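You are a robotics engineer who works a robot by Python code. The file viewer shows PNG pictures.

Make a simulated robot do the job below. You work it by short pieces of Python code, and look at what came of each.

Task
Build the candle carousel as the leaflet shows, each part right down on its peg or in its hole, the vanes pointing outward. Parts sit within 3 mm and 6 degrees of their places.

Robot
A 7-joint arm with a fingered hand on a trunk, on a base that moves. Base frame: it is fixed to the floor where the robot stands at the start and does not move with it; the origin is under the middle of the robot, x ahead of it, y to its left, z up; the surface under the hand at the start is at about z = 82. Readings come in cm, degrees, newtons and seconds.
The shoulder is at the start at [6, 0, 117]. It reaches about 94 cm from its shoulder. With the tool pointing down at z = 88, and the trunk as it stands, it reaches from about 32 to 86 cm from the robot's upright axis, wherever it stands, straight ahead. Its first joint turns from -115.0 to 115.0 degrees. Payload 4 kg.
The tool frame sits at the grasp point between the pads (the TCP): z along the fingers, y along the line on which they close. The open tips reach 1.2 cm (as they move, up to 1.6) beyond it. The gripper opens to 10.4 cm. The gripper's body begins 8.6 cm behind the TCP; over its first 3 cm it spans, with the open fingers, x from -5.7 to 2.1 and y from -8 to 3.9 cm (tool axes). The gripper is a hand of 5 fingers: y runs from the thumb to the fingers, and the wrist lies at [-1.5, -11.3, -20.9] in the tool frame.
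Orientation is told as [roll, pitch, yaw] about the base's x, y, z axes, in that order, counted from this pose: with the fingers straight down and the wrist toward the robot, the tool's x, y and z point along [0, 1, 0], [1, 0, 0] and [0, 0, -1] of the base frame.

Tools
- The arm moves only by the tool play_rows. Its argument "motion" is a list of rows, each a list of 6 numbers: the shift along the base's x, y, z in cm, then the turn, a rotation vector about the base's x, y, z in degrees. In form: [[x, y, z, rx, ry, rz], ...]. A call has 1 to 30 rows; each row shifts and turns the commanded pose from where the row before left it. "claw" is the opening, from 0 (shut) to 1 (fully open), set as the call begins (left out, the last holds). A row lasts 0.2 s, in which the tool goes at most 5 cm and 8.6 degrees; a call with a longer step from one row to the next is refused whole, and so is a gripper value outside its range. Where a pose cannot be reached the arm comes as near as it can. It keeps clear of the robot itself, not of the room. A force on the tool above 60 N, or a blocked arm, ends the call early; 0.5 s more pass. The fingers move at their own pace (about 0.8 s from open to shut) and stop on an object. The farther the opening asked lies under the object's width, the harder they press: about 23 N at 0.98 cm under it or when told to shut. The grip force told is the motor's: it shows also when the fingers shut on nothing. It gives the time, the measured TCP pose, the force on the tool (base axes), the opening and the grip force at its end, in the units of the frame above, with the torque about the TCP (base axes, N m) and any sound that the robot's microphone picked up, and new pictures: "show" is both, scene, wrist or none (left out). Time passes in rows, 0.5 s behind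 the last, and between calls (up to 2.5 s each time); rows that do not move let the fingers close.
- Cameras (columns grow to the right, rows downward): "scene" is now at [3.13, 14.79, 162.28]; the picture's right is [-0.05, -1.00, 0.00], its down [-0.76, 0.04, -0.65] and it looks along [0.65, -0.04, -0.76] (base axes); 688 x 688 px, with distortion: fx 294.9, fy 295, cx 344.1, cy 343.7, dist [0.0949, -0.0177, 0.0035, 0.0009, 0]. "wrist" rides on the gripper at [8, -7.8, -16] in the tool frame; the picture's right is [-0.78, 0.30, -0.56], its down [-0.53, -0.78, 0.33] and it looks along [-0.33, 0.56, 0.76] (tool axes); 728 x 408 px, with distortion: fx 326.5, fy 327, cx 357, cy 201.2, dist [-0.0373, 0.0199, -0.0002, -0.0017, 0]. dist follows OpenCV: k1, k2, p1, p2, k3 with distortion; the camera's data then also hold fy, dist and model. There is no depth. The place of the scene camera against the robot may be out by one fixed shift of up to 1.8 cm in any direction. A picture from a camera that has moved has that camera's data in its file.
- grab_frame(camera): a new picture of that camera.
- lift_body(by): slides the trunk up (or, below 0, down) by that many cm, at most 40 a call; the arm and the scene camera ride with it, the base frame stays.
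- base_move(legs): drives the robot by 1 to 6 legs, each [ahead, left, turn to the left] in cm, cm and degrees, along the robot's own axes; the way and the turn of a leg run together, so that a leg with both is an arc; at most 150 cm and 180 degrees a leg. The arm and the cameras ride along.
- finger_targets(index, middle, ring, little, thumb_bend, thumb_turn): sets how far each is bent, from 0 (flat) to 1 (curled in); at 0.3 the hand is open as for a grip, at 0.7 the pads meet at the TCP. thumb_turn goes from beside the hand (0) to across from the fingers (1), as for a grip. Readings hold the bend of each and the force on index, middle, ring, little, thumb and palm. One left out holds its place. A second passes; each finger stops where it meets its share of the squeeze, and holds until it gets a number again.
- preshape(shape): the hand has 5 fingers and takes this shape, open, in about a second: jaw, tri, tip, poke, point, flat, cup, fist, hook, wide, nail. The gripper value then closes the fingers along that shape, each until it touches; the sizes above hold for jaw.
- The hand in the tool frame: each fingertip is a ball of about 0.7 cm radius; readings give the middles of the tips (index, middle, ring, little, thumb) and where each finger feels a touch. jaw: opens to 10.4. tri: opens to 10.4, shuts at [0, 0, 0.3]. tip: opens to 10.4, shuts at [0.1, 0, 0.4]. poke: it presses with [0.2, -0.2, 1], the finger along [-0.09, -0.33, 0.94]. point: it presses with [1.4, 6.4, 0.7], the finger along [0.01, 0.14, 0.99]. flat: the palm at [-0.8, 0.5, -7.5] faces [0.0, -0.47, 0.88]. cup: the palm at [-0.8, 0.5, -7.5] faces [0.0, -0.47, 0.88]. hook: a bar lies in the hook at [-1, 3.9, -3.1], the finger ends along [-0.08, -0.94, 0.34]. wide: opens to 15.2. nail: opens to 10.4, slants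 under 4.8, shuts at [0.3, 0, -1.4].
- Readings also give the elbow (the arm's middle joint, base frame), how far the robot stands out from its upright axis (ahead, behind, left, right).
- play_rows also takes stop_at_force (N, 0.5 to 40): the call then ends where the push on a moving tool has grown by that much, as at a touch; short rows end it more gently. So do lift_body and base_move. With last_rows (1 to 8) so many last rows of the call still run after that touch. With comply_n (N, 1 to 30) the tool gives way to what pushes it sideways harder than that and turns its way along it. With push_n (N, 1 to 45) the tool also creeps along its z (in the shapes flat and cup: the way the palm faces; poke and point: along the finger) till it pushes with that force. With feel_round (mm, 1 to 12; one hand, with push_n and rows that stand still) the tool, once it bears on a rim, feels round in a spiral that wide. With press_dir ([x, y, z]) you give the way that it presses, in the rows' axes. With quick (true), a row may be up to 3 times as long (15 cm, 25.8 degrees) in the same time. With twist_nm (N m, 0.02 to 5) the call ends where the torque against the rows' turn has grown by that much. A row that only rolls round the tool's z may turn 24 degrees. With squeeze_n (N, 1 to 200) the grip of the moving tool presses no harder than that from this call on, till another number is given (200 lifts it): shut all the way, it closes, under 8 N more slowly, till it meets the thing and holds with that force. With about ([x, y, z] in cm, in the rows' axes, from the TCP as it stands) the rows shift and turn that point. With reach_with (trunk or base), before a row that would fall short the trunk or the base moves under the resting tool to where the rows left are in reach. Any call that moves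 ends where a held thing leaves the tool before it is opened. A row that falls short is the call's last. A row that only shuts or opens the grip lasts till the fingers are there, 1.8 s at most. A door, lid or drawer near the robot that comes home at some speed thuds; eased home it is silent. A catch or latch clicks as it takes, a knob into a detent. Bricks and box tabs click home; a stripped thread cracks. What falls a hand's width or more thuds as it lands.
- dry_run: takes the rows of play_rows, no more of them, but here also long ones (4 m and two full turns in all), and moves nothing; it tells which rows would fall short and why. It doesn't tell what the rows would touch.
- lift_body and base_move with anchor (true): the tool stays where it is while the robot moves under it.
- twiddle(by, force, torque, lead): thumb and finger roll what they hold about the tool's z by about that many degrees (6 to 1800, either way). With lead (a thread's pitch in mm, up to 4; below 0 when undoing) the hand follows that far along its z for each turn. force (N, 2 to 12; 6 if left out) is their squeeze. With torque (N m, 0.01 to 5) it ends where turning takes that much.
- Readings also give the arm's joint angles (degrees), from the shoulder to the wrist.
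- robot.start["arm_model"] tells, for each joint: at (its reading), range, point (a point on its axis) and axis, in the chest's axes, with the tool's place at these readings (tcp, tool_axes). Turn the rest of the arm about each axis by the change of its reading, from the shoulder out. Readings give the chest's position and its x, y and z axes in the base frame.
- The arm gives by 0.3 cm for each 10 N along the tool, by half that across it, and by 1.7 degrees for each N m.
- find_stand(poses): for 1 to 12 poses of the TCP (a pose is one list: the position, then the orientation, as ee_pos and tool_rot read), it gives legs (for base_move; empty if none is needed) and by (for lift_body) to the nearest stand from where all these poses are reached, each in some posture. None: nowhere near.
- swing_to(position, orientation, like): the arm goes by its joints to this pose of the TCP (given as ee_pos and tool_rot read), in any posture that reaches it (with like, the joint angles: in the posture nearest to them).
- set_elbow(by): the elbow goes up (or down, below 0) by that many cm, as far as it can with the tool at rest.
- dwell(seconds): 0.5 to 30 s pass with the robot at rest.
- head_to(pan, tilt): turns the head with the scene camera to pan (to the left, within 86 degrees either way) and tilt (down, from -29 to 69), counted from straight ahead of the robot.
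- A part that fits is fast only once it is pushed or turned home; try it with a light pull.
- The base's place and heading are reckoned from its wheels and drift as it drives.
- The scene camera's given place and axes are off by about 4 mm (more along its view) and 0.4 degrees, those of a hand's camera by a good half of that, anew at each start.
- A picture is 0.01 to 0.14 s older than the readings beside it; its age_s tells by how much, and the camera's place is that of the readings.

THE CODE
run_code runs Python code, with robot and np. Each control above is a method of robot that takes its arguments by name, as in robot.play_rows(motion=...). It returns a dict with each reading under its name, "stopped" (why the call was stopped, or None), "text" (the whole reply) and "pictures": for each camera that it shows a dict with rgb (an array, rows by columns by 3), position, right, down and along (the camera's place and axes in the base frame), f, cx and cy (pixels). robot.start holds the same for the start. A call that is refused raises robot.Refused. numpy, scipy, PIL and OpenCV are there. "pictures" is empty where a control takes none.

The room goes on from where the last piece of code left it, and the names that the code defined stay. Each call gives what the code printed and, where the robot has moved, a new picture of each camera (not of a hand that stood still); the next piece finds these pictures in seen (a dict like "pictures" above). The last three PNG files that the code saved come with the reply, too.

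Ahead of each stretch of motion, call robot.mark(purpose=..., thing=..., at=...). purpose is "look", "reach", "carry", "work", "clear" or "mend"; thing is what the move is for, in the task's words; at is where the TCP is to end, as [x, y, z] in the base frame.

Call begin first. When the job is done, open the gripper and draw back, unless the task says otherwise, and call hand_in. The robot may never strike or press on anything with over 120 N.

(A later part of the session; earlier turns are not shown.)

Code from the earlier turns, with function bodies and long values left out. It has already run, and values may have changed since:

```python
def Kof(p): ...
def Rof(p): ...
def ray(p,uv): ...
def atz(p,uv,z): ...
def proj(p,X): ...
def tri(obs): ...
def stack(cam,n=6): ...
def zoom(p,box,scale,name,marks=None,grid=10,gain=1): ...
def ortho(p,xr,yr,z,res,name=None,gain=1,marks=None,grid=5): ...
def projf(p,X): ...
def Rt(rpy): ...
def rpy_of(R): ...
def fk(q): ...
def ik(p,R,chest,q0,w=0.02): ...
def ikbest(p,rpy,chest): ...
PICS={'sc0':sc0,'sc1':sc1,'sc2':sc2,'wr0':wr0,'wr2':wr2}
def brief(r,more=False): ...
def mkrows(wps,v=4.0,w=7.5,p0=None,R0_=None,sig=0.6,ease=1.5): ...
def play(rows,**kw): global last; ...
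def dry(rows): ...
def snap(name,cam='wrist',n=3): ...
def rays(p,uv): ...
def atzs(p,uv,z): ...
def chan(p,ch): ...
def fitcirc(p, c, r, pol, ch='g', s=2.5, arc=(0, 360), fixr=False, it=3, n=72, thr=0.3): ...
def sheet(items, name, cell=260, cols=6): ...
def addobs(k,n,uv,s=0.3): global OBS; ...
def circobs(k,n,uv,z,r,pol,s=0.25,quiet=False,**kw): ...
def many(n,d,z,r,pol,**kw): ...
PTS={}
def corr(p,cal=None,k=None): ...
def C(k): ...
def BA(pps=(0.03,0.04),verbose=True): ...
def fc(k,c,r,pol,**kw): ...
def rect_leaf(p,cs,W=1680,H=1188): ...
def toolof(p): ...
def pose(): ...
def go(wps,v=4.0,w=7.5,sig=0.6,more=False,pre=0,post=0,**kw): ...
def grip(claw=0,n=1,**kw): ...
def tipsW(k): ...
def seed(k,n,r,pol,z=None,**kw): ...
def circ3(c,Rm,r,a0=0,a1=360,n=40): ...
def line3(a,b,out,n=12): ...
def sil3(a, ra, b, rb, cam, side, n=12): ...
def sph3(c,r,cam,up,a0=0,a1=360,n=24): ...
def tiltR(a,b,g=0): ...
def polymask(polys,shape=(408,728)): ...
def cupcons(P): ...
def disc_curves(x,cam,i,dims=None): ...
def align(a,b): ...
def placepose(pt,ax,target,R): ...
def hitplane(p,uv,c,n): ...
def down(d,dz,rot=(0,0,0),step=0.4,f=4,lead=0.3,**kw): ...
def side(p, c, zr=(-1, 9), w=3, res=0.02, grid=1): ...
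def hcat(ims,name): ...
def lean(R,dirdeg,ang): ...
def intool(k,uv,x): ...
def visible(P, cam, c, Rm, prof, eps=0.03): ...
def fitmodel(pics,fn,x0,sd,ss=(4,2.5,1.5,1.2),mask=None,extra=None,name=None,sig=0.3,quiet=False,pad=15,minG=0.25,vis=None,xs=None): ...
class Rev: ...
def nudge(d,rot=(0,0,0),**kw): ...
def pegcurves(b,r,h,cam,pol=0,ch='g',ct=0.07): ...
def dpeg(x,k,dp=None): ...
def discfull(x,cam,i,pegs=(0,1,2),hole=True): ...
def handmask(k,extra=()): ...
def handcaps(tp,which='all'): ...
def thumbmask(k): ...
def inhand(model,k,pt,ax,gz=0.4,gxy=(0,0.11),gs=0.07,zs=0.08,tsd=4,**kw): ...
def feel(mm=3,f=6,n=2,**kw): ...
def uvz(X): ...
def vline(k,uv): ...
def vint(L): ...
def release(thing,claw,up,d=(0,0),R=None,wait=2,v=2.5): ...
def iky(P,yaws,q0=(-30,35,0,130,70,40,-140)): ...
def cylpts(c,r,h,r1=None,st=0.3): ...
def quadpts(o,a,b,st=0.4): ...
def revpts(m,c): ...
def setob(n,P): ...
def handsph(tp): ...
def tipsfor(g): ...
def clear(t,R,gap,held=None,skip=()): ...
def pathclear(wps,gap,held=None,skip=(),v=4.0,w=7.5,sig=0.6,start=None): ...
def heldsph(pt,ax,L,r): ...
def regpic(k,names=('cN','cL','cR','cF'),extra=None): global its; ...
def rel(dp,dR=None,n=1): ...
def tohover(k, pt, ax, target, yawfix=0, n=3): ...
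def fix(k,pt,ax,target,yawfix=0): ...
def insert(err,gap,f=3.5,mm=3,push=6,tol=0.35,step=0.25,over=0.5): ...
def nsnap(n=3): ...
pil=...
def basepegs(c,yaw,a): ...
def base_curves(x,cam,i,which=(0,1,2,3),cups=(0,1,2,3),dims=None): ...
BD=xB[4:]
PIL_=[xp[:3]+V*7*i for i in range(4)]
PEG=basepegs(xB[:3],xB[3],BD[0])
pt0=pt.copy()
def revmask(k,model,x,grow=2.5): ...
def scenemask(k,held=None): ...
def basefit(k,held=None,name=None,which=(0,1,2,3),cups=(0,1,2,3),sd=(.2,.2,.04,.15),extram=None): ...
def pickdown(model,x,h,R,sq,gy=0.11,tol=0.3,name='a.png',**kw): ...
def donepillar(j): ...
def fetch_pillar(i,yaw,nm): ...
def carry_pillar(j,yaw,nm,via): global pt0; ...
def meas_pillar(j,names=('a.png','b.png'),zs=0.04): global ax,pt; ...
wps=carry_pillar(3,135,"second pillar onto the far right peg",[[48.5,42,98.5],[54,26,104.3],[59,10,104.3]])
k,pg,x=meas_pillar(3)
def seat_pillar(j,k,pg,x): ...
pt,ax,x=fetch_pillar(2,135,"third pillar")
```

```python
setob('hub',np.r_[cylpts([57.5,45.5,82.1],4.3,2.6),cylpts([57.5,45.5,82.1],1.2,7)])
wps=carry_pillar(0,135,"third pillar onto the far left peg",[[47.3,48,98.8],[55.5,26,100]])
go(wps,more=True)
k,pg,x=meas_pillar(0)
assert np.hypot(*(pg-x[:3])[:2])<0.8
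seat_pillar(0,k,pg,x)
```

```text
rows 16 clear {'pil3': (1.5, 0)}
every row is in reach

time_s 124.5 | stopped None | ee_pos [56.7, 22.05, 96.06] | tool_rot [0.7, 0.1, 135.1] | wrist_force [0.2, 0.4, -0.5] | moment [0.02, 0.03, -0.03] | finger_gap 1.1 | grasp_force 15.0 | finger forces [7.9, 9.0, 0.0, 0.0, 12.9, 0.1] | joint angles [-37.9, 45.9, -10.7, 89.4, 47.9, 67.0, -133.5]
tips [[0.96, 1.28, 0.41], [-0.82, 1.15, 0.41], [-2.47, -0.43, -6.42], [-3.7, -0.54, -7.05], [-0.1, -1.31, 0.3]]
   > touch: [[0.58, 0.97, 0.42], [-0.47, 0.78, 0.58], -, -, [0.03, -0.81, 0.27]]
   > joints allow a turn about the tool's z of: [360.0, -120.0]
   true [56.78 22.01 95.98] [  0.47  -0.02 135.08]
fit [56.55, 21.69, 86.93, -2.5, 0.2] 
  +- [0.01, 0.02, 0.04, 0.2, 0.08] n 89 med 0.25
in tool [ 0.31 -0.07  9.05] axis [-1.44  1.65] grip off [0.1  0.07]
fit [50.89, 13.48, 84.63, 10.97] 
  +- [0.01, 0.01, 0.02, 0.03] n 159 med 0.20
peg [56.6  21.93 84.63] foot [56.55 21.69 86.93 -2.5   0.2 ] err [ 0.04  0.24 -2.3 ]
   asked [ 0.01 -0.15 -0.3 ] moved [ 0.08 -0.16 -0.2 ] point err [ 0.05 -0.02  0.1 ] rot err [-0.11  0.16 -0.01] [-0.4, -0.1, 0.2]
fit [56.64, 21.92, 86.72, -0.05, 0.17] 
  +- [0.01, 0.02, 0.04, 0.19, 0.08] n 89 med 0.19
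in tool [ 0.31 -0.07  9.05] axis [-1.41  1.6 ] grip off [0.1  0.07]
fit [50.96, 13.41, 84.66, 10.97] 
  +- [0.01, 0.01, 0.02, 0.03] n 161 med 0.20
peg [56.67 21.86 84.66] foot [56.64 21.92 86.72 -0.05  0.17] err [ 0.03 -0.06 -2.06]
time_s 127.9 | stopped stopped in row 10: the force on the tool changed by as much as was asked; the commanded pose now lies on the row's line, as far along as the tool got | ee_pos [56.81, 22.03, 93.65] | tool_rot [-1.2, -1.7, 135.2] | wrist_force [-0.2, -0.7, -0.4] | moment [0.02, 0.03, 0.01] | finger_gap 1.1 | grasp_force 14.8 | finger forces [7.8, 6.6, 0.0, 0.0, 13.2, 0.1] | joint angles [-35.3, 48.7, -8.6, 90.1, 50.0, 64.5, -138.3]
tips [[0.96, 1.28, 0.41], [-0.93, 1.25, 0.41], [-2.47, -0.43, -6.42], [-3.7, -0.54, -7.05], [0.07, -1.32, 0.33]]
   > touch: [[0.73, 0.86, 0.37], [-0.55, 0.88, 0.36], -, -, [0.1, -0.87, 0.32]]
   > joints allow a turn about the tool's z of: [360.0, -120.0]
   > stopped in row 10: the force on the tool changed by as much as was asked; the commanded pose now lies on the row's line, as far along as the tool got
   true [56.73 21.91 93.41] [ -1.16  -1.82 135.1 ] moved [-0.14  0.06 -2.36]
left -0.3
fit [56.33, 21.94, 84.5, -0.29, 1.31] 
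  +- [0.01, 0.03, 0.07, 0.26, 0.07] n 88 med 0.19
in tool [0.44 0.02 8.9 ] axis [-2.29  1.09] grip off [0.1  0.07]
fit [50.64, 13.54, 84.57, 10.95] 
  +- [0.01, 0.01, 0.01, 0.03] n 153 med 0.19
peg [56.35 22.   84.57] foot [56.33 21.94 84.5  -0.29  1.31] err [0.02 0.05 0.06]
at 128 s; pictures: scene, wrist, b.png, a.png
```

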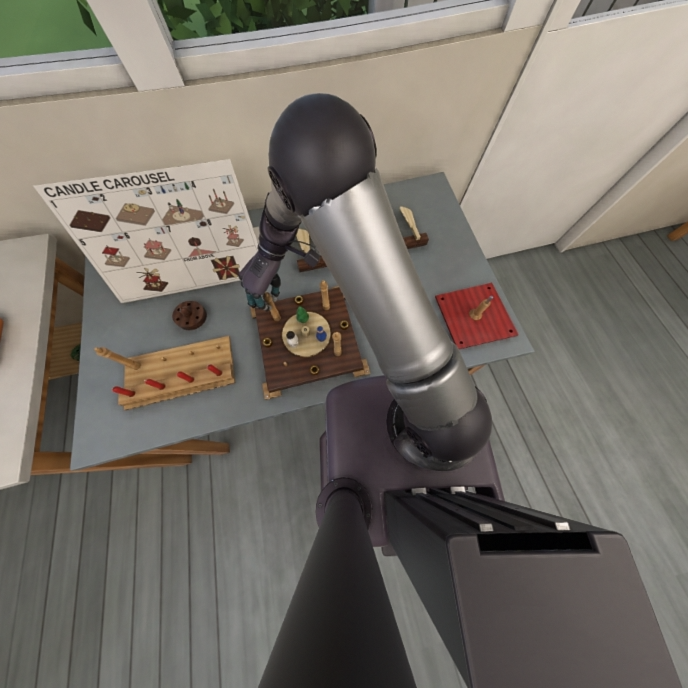

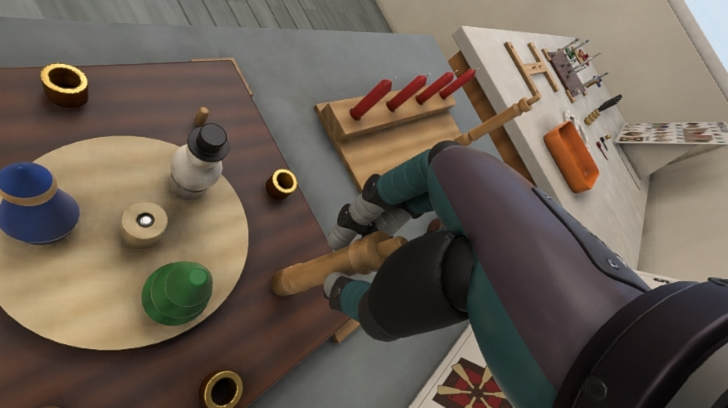

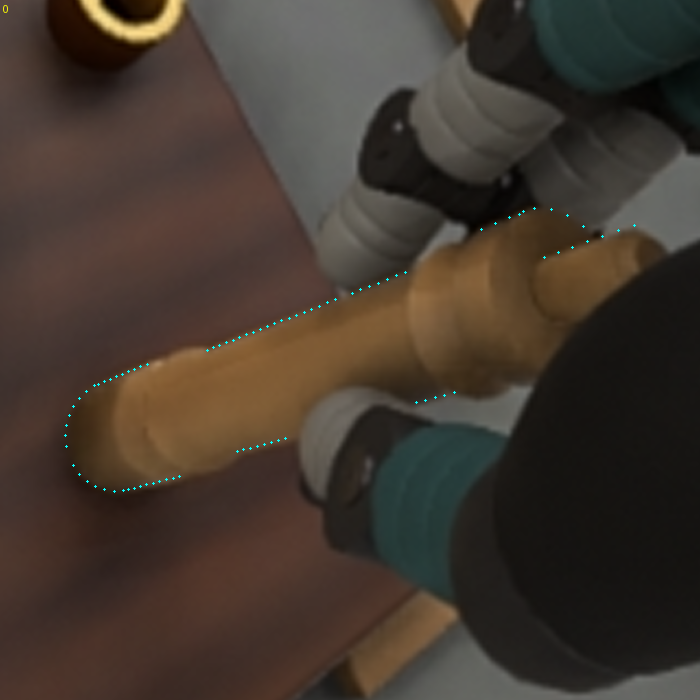

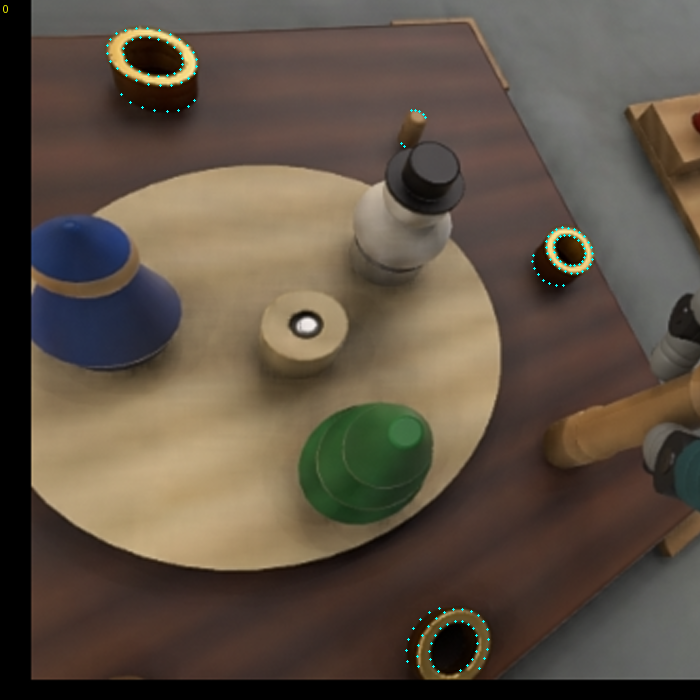

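```python
donepillar(0)
PIL_[3][1]-=0.1
pt,ax,x=fetch_pillar(3,118,"fourth pillar")
```

```text
time_s 130.6 | stopped None | ee_pos [56.83, 21.61, 100.54] | tool_rot [-1.3, -1.8, 135.0] | wrist_force [0.1, 0.5, 1.3] | moment [-0.03, -0.02, 0.0] | finger_gap 3.25 | grasp_force 0.0 | finger forces [0.0, 0.0, 0.0, 0.0, 0.1, 0.1] | joint angles [-35.3, 40.5, -8.8, 90.1, 46.4, 70.0, -132.1]
   > joints allow a turn about the tool's z of: [360.0, -120.0]
rows 13 clear {'P0': (1.69, 1), 'pil3': (1.86, 11)}
every row is in reach

{'leaflet': np.float64(inf), 'blue': np.float64(inf), 'boss': np.float64(inf), 'can0': np.float64(inf), 'can1': np.float64(inf), 'can2': np.float64(8.50757238362842), 'can3': np.float64(5.506162491665471), 'block': np.float64(7.1326638053661), 'snow': np.float64(inf), 'tree': np.float64(inf), 'P2': np.float64(inf), 'P3': np.float64(inf), 'hub': np.float64(inf), 'P0': np.float64(inf)}
time_s 133.8 | stopped None | ee_pos [45.16, 58.97, 98.36] | tool_rot [0.0, -0.1, 118.0] | wrist_force [0.5, -0.1, -0.2] | moment [0.0, 0.01, 0.01] | finger_gap 3.25 | grasp_force 0.1 | finger forces [0.0, 0.0, 0.1, 0.0, 0.0, 0.1] | joint angles [-67.9, 69.2, -11.7, 38.5, 48.7, 57.1, -74.0]
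   > joints allow a turn about the tool's z of: [120.0, -10.0]
   true [45.2  58.88 98.34] [ -0.06   0.03 118.09]
fit [45.26, 58.72, 82.78, 0.0, 0.0] 
  +- [0.01, 0.02, 0.01, 0.01, 0.01] n 120 med 0.26
time_s 135.3 | stopped None | ee_pos [45.07, 58.33, 91.78] | tool_rot [0.0, -0.1, 118.0] | wrist_force [0.1, -0.3, 0.3] | moment [0.02, 0.0, -0.01] | finger_gap 3.25 | grasp_force 0.1 | finger forces [0.0, 0.1, 0.1, 0.0, 0.0, 0.0] | joint angles [-66.9, 74.1, -8.8, 39.8, 49.4, 51.8, -78.7]
   > joints allow a turn about the tool's z of: [120.0, -20.0]
   true [45.27 58.38 91.7 ] [ -0.03  -0.01 118.07]
fit [45.22, 58.69, 82.73, 0.0, -0.0] 
  +- [0.01, 0.02, 0.01, 0.01, 0.01] n 103 med 0.19
off [0.   0.21 0.  ]
time_s 137.1 | stopped None | ee_pos [45.05, 58.34, 91.75] | tool_rot [0.0, -0.1, 118.0] | wrist_force [-0.6, 0.0, -0.6] | moment [0.01, 0.03, -0.02] | finger_gap 1.09 | grasp_force 15.1 | finger forces [6.5, 8.8, 0.1, 0.0, 13.2, 0.0] | joint angles [-66.8, 74.1, -8.7, 39.8, 49.4, 51.8, -78.7]
tips [[0.97, 1.13, 0.39], [-0.84, 1.4, 0.36], [-2.55, -0.67, -6.15], [-3.62, -0.69, -6.79], [0.1, -1.3, 0.2]]
   > mean force: [0.02, 0.04, 0.18]
   > touch: [[0.59, 0.82, 0.38], [-0.76, 0.93, 0.5], -, -, [-0.02, -0.77, 0.18]]
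   > joints allow a turn about the tool's z of: [120.0, -20.0]
   true [45.25 58.39 91.66] [ -0.05  -0.04 118.1 ]
fit [45.27, 58.69, 82.72, 1.35, -0.12] 
  +- [0.01, 0.03, 0.05, 0.35, 0.13] n 76 med 0.23
in tool [-0.15  0.25  8.94] axis [ 0.69 -1.1 ] grip off [-0.05 -0.02]
at 137 s; pictures: scene, wrist, b.png, a.png
```

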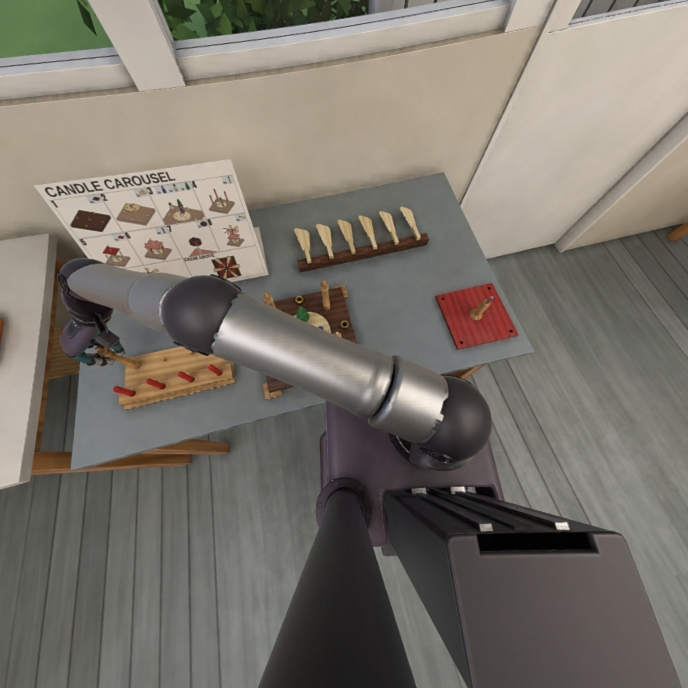

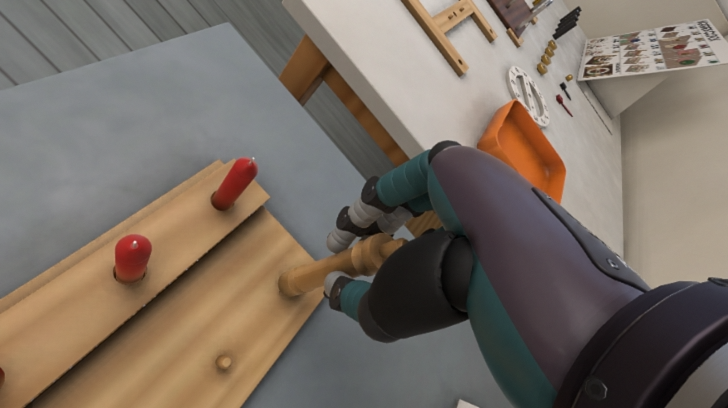

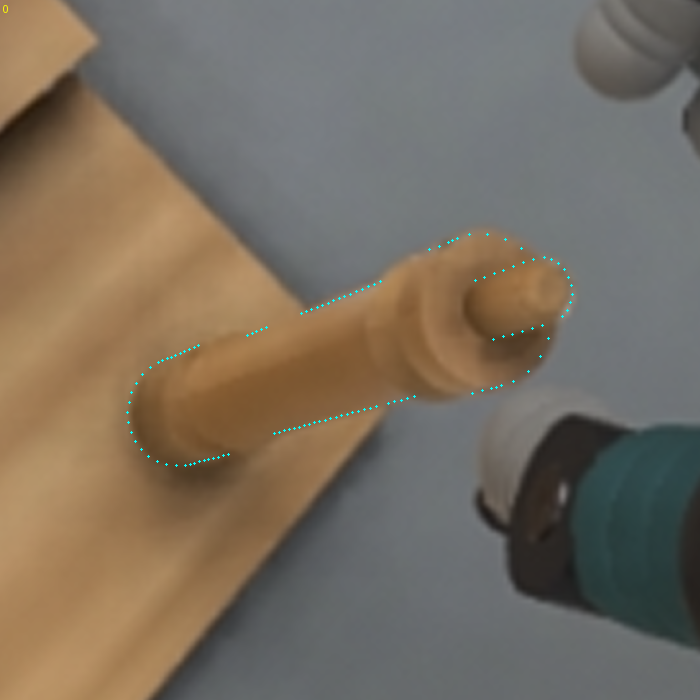

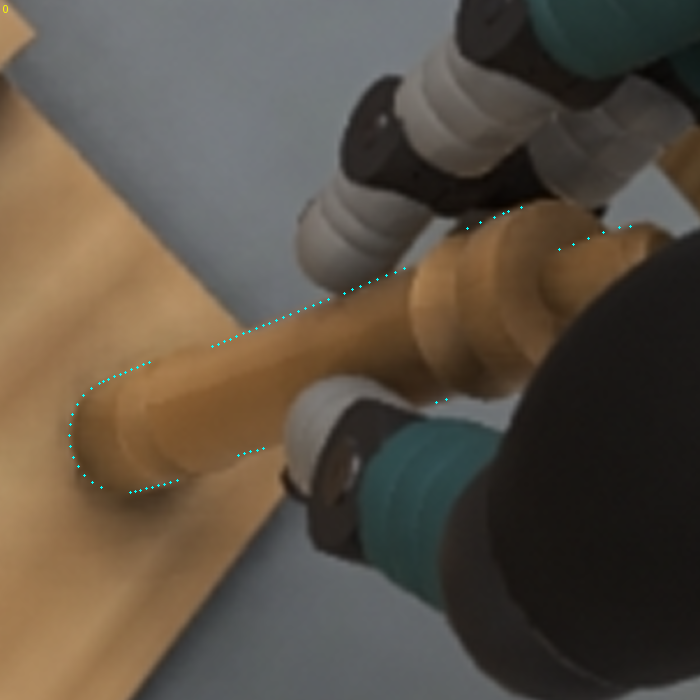

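```python
wps=carry_pillar(1,120,"fourth pillar onto the near left peg",[[46,54,98.8],[47.5,36,99.6],[43.3,23,99.8]])
go(wps,more=True)
k,pg,x=meas_pillar(1)
assert np.hypot(*(pg-x[:3])[:2])<0.8
seat_pillar(1,k,pg,x)
```

```text
rows 18 clear {'can0': (4.36, 9), 'snow': (3.43, 16)}
every row is in reach

time_s 141.2 | stopped None | ee_pos [42.27, 19.48, 96.19] | tool_rot [0.8, 1.2, 119.6] | wrist_force [-0.8, -0.5, -0.8] | moment [0.03, 0.02, -0.01] | finger_gap 1.09 | grasp_force 15.1 | finger forces [7.2, 9.9, 0.1, 0.0, 14.2, 0.1] | joint angles [-44.0, 28.3, -6.5, 122.7, 63.4, 44.1, -134.0]
tips [[0.97, 1.13, 0.39], [-1.0, 1.31, 0.42], [-2.47, -0.43, -6.59], [-3.72, -0.51, -7.08], [-0.04, -1.31, 0.25]]
   > touch: [[0.53, 0.87, 0.33], [-0.67, 0.99, 0.49], -, -, [-0.06, -0.81, 0.16]]
   > joints allow a turn about the tool's z of: [70.0, -170.0]
   true [42.32 19.35 96.21] [  0.9    1.17 119.63]
fit [42.41, 19.29, 87.28, -0.87, -0.26] 
  +- [0.01, 0.02, 0.04, 0.39, 0.13] n 78 med 0.26
in tool [-0.19  0.08  8.93] axis [ 0.7  -0.29] grip off [-0.09 -0.07]
fit [50.7, 13.47, 84.66, 10.93] 
  +- [0.01, 0.02, 0.06, 0.11] n 62 med 0.18
peg [42.25 19.18 84.66] foot [42.41 19.29 87.28 -0.87 -0.26] err [-0.16 -0.11 -2.62]
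   asked [-0.12 -0.24 -0.64] moved [ 0.03 -0.22 -0.58] point err [0.21 0.03 0.06] rot err [ 0.12 -0.34 -0.06] [0.6, -0.7, -0.5]
fit [42.46, 19.21, 86.7, 0.11, -0.35] 
  +- [0.01, 0.02, 0.04, 0.38, 0.13] n 78 med 0.22
in tool [-0.18  0.08  8.93] axis [ 0.71 -0.28] grip off [-0.08 -0.08]
fit [50.81, 13.55, 84.66, 10.98] 
  +- [0.01, 0.03, 0.1, 0.15] n 46 med 0.16
peg [42.36 19.26 84.66] foot [42.46 19.21 86.7   0.11 -0.35] err [-0.1   0.05 -2.04]
time_s 144.5 | stopped stopped in row 10: the force on the tool changed by as much as was asked; the commanded pose now lies on the row's line, as far along as the tool got | ee_pos [42.16, 19.21, 93.4] | tool_rot [0.4, 0.4, 119.6] | wrist_force [0.7, -0.7, 0.1] | moment [-0.05, -0.01, -0.02] | finger_gap 1.14 | grasp_force 15.4 | finger forces [7.3, 10.1, 0.0, 0.0, 14.5, 0.0] | joint angles [-42.5, 33.1, -5.3, 123.4, 69.8, 42.1, -142.6]
tips [[0.9, 0.97, 0.41], [-1.0, 1.31, 0.42], [-2.47, -0.43, -6.59], [-3.72, -0.51, -7.08], [-0.04, -1.31, 0.25]]
   > touch: [[0.48, 0.81, 0.42], [-0.65, 0.93, 0.39], -, -, [0.02, -0.83, 0.31]]
   > joints allow a turn about the tool's z of: [60.0, -180.0]
   > stopped in row 10: the force on the tool changed by as much as was asked; the commanded pose now lies on the row's line, as far along as the tool got
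   true [42.29 19.19 93.41] [  0.32   0.47 119.59] moved [-0.06  0.07 -2.22]
left -0.18
fit [42.47, 19.18, 84.71, -0.99, -0.6] 
  +- [0.01, 0.03, 0.07, 0.28, 0.1] n 80 med 0.18
in tool [-0.2  -0.02  8.7 ] axis [0.35 0.68] grip off [-0.15 -0.04]
fit [50.93, 13.5, 84.66, 10.98] 
  +- [0.01, 0.03, 0.09, 0.15] n 46 med 0.18
peg [42.47 19.21 84.66] foot [42.47 19.18 84.71 -0.99 -0.6 ] err [ 0.    0.03 -0.05]
at 145 s; pictures: scene, wrist, b.png, a.png
```

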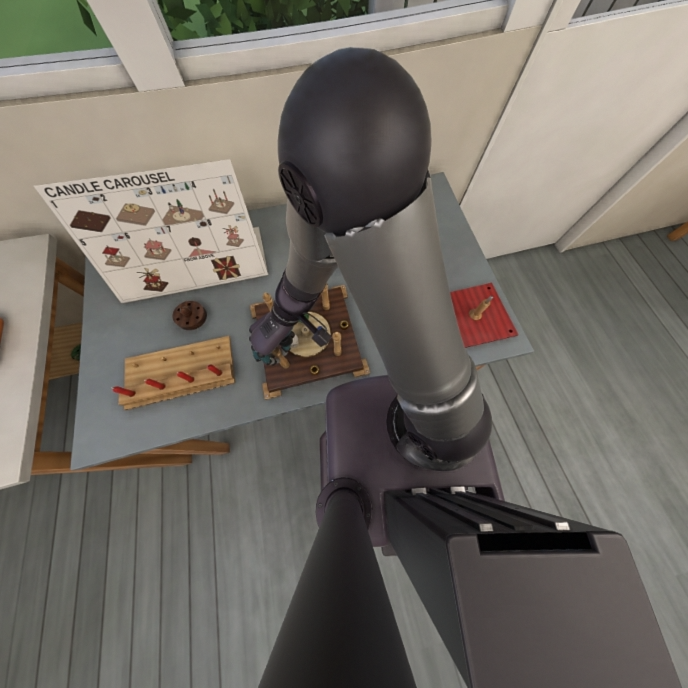

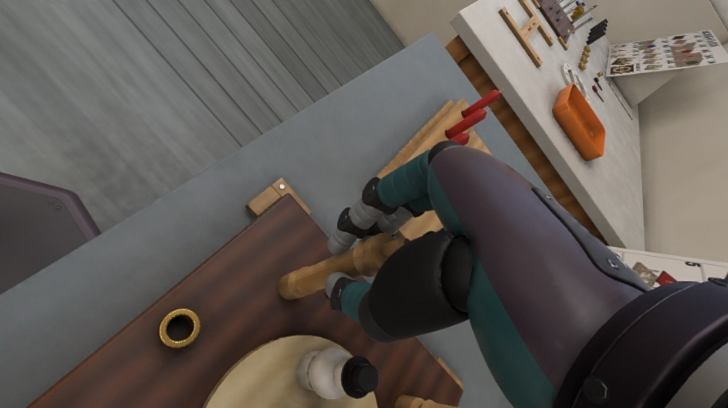

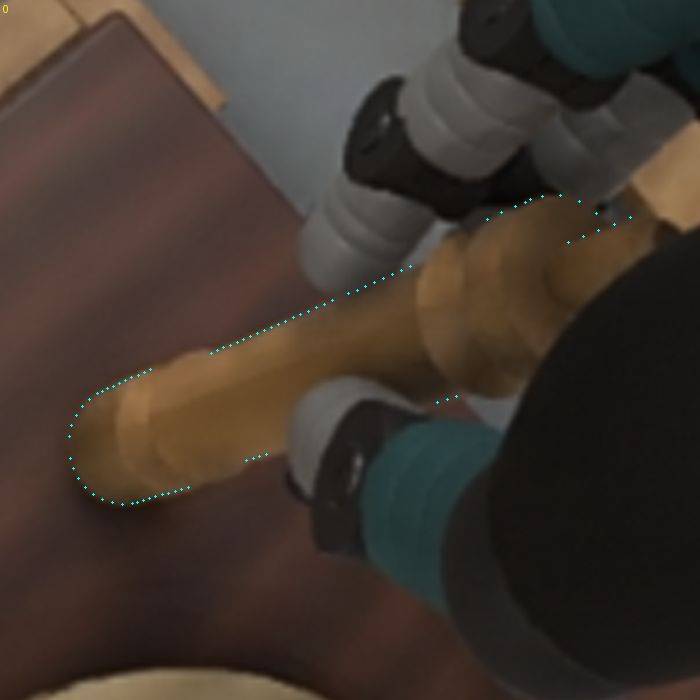

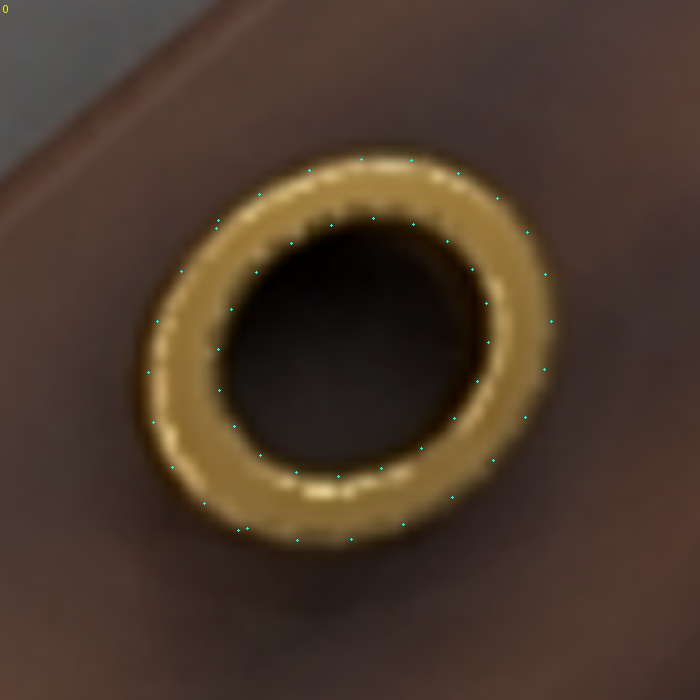

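```python
donepillar(1)
RC=(PTS['rFR']+PTS['rNL'])/2;print(RC)
iky(RC+[0,0,5.5],(60,102),q0=(30,40,0,110,50,50,-140));iky([50.8,13.5,103],(102,),q0=(-30,40,0,110,50,50,-140))
Rr=Rt([0,0,102])
robot.mark(purpose="reach",thing="roof",at=(RC+[0,0,5.5]).tolist())
t,R=pose()
wps=[(t+[1,-2.5,1.6],R),([49,-4,102.3],Rr)]
_=pathclear(wps,3.3)
go(wps,claw=0.34)
k=nsnap();kP=k;zoom(PICS[k],(60,0,480,408),3,'a.png',grid=20)
xb_,PG=basefit(k,None,None,sd=(.3,.3,.12,.15))
for j in range(4):
    x=pil.fit([C(k)],[*PG[j],0,0],[.1,.1,.1,1,1],mask=[handmask(k)],ss=(3,2,1.2),minG=0.15);print(j,x[:3]-PG[j],x[3:])
```

```text
time_s 147.2 | stopped None | ee_pos [41.99, 19.24, 100.54] | tool_rot [0.4, 0.4, 119.6] | wrist_force [0.2, -0.2, -0.5] | moment [-0.02, -0.01, -0.02] | finger_gap 3.49 | grasp_force 0.0 | finger forces [0.1, 0.0, 0.1, 0.0, 0.0, 0.0] | joint angles [-44.7, 21.0, -7.7, 123.4, 58.3, 47.7, -127.2]
   > joints allow a turn about the tool's z of: [50.0, -170.0]
[ 55.29 -35.19  82.81]
[ 55.29 -35.19  88.31] 60 [  52.   51.   -0.   98.   43.   56. -144.] 0.0
[ 55.29 -35.19  88.31] 102 [  45.   56.   -0.   86.   20.   72. -159.] 0.0
[50.8, 13.5, 103] 102 [ -22.   18.    0.  121.   53.   48. -119.] 0.0
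rows 9 clear {'P2': (2.77, 5), 'P1': (1.72, 1)}
every row is in reach

time_s 149.6 | stopped None | ee_pos [48.99, -3.87, 102.29] | tool_rot [0.2, 0.0, 102.2] | wrist_force [0.3, 0.0, -0.5] | moment [0.01, 0.02, 0.0] | finger_gap 3.64 | grasp_force 0.1 | finger forces [0.0, 0.0, 0.0, 0.1, 0.0, 0.1] | joint angles [-16.6, 16.5, -28.0, 127.7, 46.7, 64.7, -144.5]
   > joints allow a turn about the tool's z of: [80.0, -160.0]
   true [ 48.93  -3.91 102.17] [  0.16  -0.03 102.18]
fit [50.65, 13.47, 84.53, 10.98] 
  +- [0.01, 0.03, 0.04, 0.07] n 115 med 0.18
numpy/_core/fromnumeric.py:3860: RuntimeWarning: Mean of empty slice.
  return _methods._mean(a, axis=axis, dtype=dtype,
numpy/_core/_methods.py:144: RuntimeWarning: invalid value encountered in scalar divide
  ret = ret.dtype.type(ret / rcount)
fit [56.36, 21.93, 84.53, 0.0, 0.0] 
  +- [0.1, 0.1, 0.1, 1.0, 1.0] n 0 med nan
0 [0. 0. 0.] [0. 0.]
fit [42.18, 19.21, 84.56, 1.01, 0.33] 
  +- [0.02, 0.07, 0.07, 0.38, 0.13] n 129 med 0.18
1 [-0.01  0.03  0.03] [1.01 0.33]
fit [44.94, 5.04, 84.61, 0.76, 0.03] 
  +- [0.01, 0.05, 0.08, 0.23, 0.09] n 128 med 0.18
2 [-0.    0.02  0.08] [0.76 0.03]
fit [59.11, 7.75, 84.52, 0.08, 0.09] 
  +- [0.04, 0.06, 0.08, 0.99, 0.99] n 17 med 0.08
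3 [ 0.01 -0.02 -0.01] [0.08 0.09]
at 150 s; pictures: scene, wrist, a.png
```

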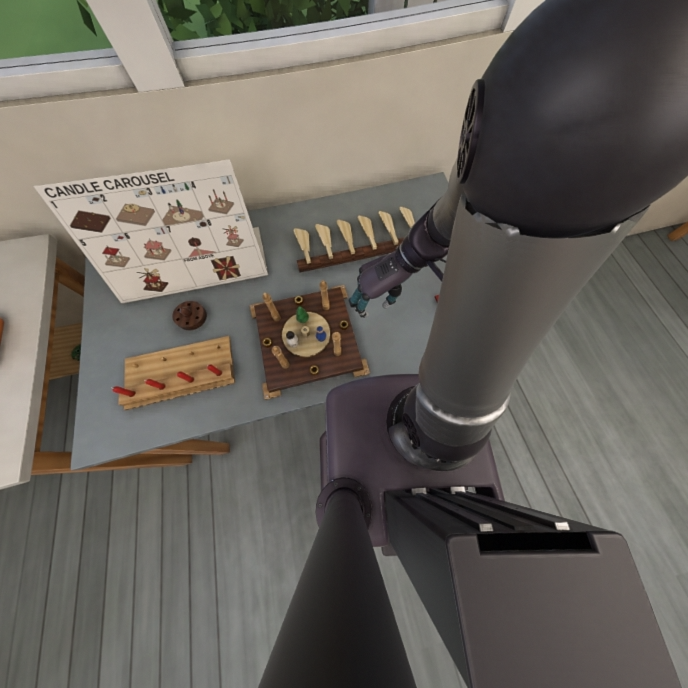

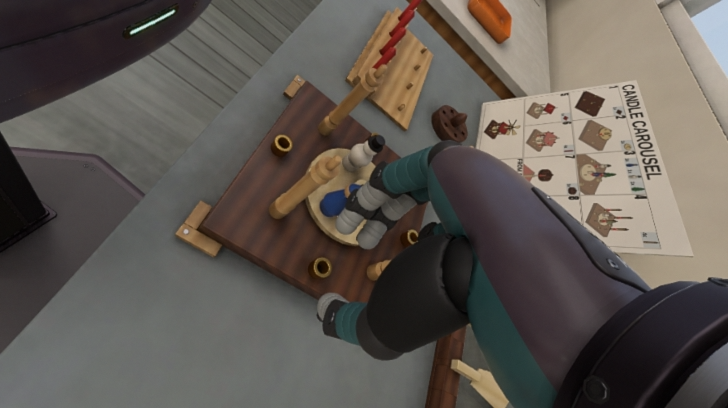

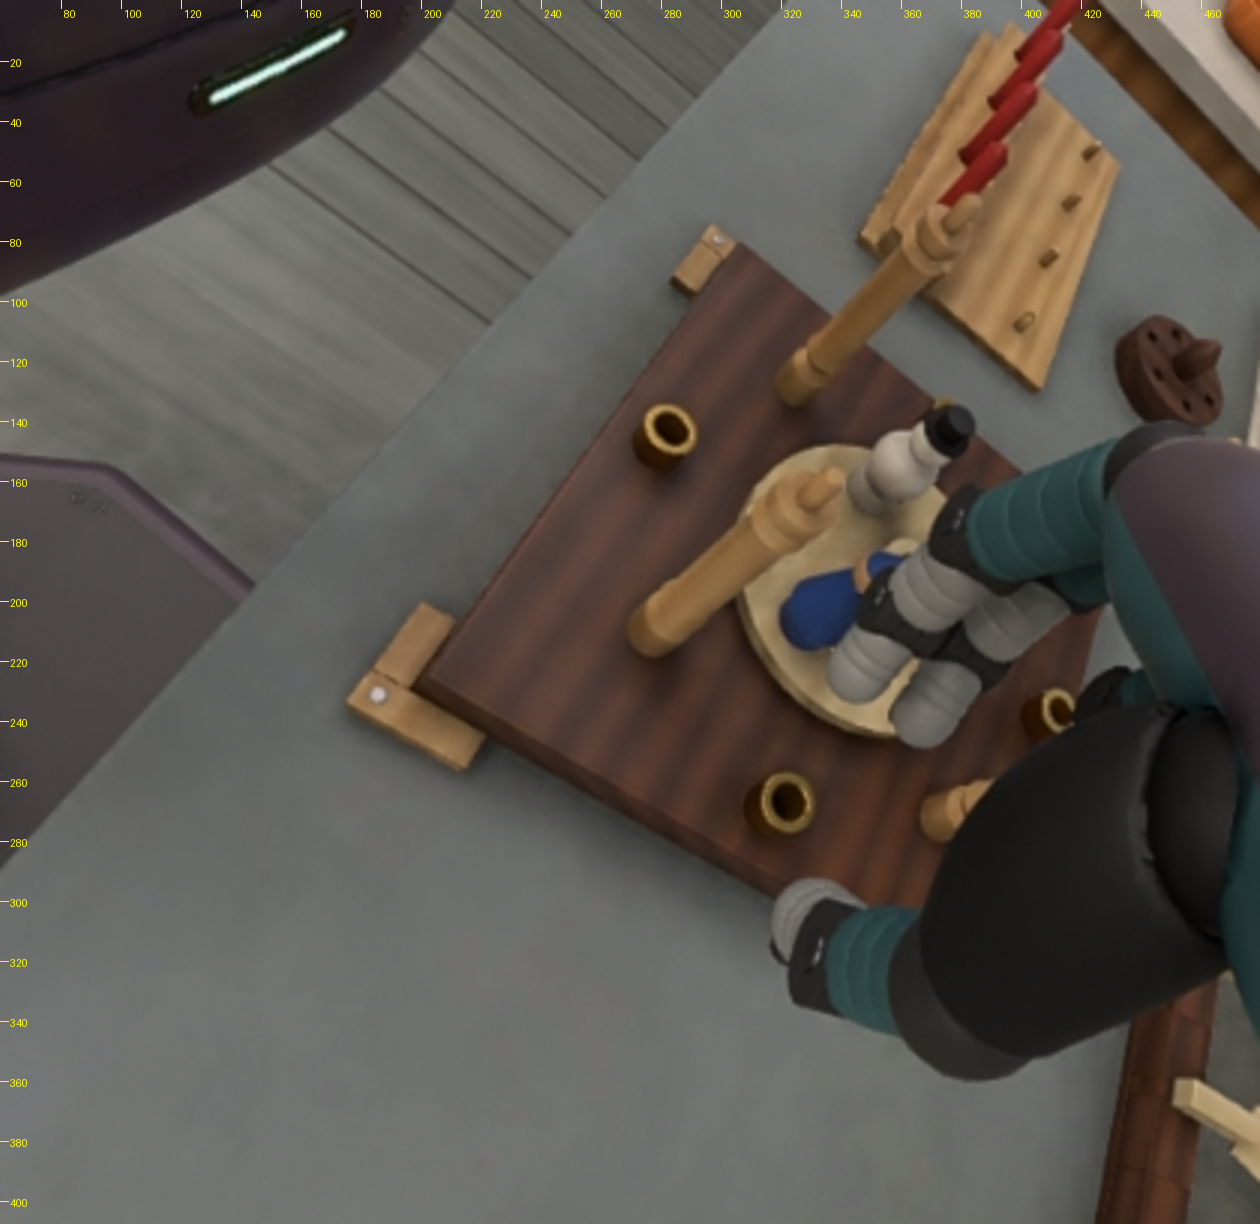

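```python
snap('s10','scene',6);zoom(PICS['s10'],(245,270,375,400),8,'b.png')
for j in (1,2):
    d0=pil.d.copy();pil.fit([C(kP)],[*PG[j],0,0],[.01,.01,.01,.01,.01],dsd=[.05,.01,.05,.01,.01,.05,.01,.3,.05,.3],mask=[handmask(kP)],ss=(3,2,1.2),minG=0.15);pil.d=d0
post=Rev(lambda d:[('f',0,d[0],d[1],d[2],100),('f',d[1],d[2],d[3],d[4],0,100),('f',d[3],d[5],d[6]-0.1,d[5],0,80)],[1.75,0.8,1.05,7.0,1.05,0.4,9.6])
xr=post.fit([C(k) for k in ('wr0','wr2','sc2')],[*RC,0,0],[.05,.05,.03,.01,.01],dsd=[.2,.01,.1,.5,.1,.05,.3],name='a.png',ss=(3,2,1.5,1.2))
wps=[([54,-28,98],Rr),(RC+[0,-0,13.2],Rr),(RC+[0,0,11.8],Rr,2)]
_=pathclear(wps,3.6)
go(wps)
k=nsnap();zoom(PICS[k],(60,60,480,408),3,'c.png',grid=20)
```

```text
fit [42.21, 19.18, 84.53, -0.0, 0.0, 0.96, 2.0, 0.84, 3.6, 9.7, 0.97, 11.2, 11.95, 0.38, 13.6] 
  +- [0.01, 0.01, 0.01, 0.01, 0.01, 0.02, 0.01, 0.01, 0.01, 0.01, 0.03, 0.01, 0.04, 0.02, 0.04] n 130 med 0.18
fit [44.95, 5.02, 84.53, 0.0, 0.0, 0.96, 2.0, 0.85, 3.6, 9.7, 0.98, 11.2, 12.0, 0.41, 13.58] 
  +- [0.01, 0.01, 0.01, 0.01, 0.01, 0.01, 0.01, 0.01, 0.01, 0.01, 0.02, 0.01, 0.08, 0.02, 0.05] n 127 med 0.11
fit [55.31, -35.2, 82.82, -0.0, -0.0, 1.76, 0.8, 1.05, 6.93, 1.01, 0.39, 9.73] 
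  +- [0.01, 0.02, 0.03, 0.01, 0.01, 0.02, 0.01, 0.02, 0.1, 0.02, 0.01, 0.09] n 330 med 0.10
rows 12 clear {}
every row is in reach

time_s 153.0 | stopped None | ee_pos [55.59, -35.21, 94.57] | tool_rot [0.2, 0.1, 102.1] | wrist_force [0.5, -0.1, -0.2] | moment [-0.01, 0.0, 0.02] | finger_gap 3.64 | grasp_force 0.0 | finger forces [0.0, 0.0, 0.0, 0.0, 0.1, 0.0] | joint angles [30.9, 50.3, -20.2, 86.5, 32.6, 82.6, -166.1]
   > joints allow a turn about the tool's z of: [360.0, -90.0]
   true [ 55.46 -35.28  94.59] [  0.09  -0.04 102.15]
at 153 s; pictures: scene, wrist, b.png, a.png, c.png
```

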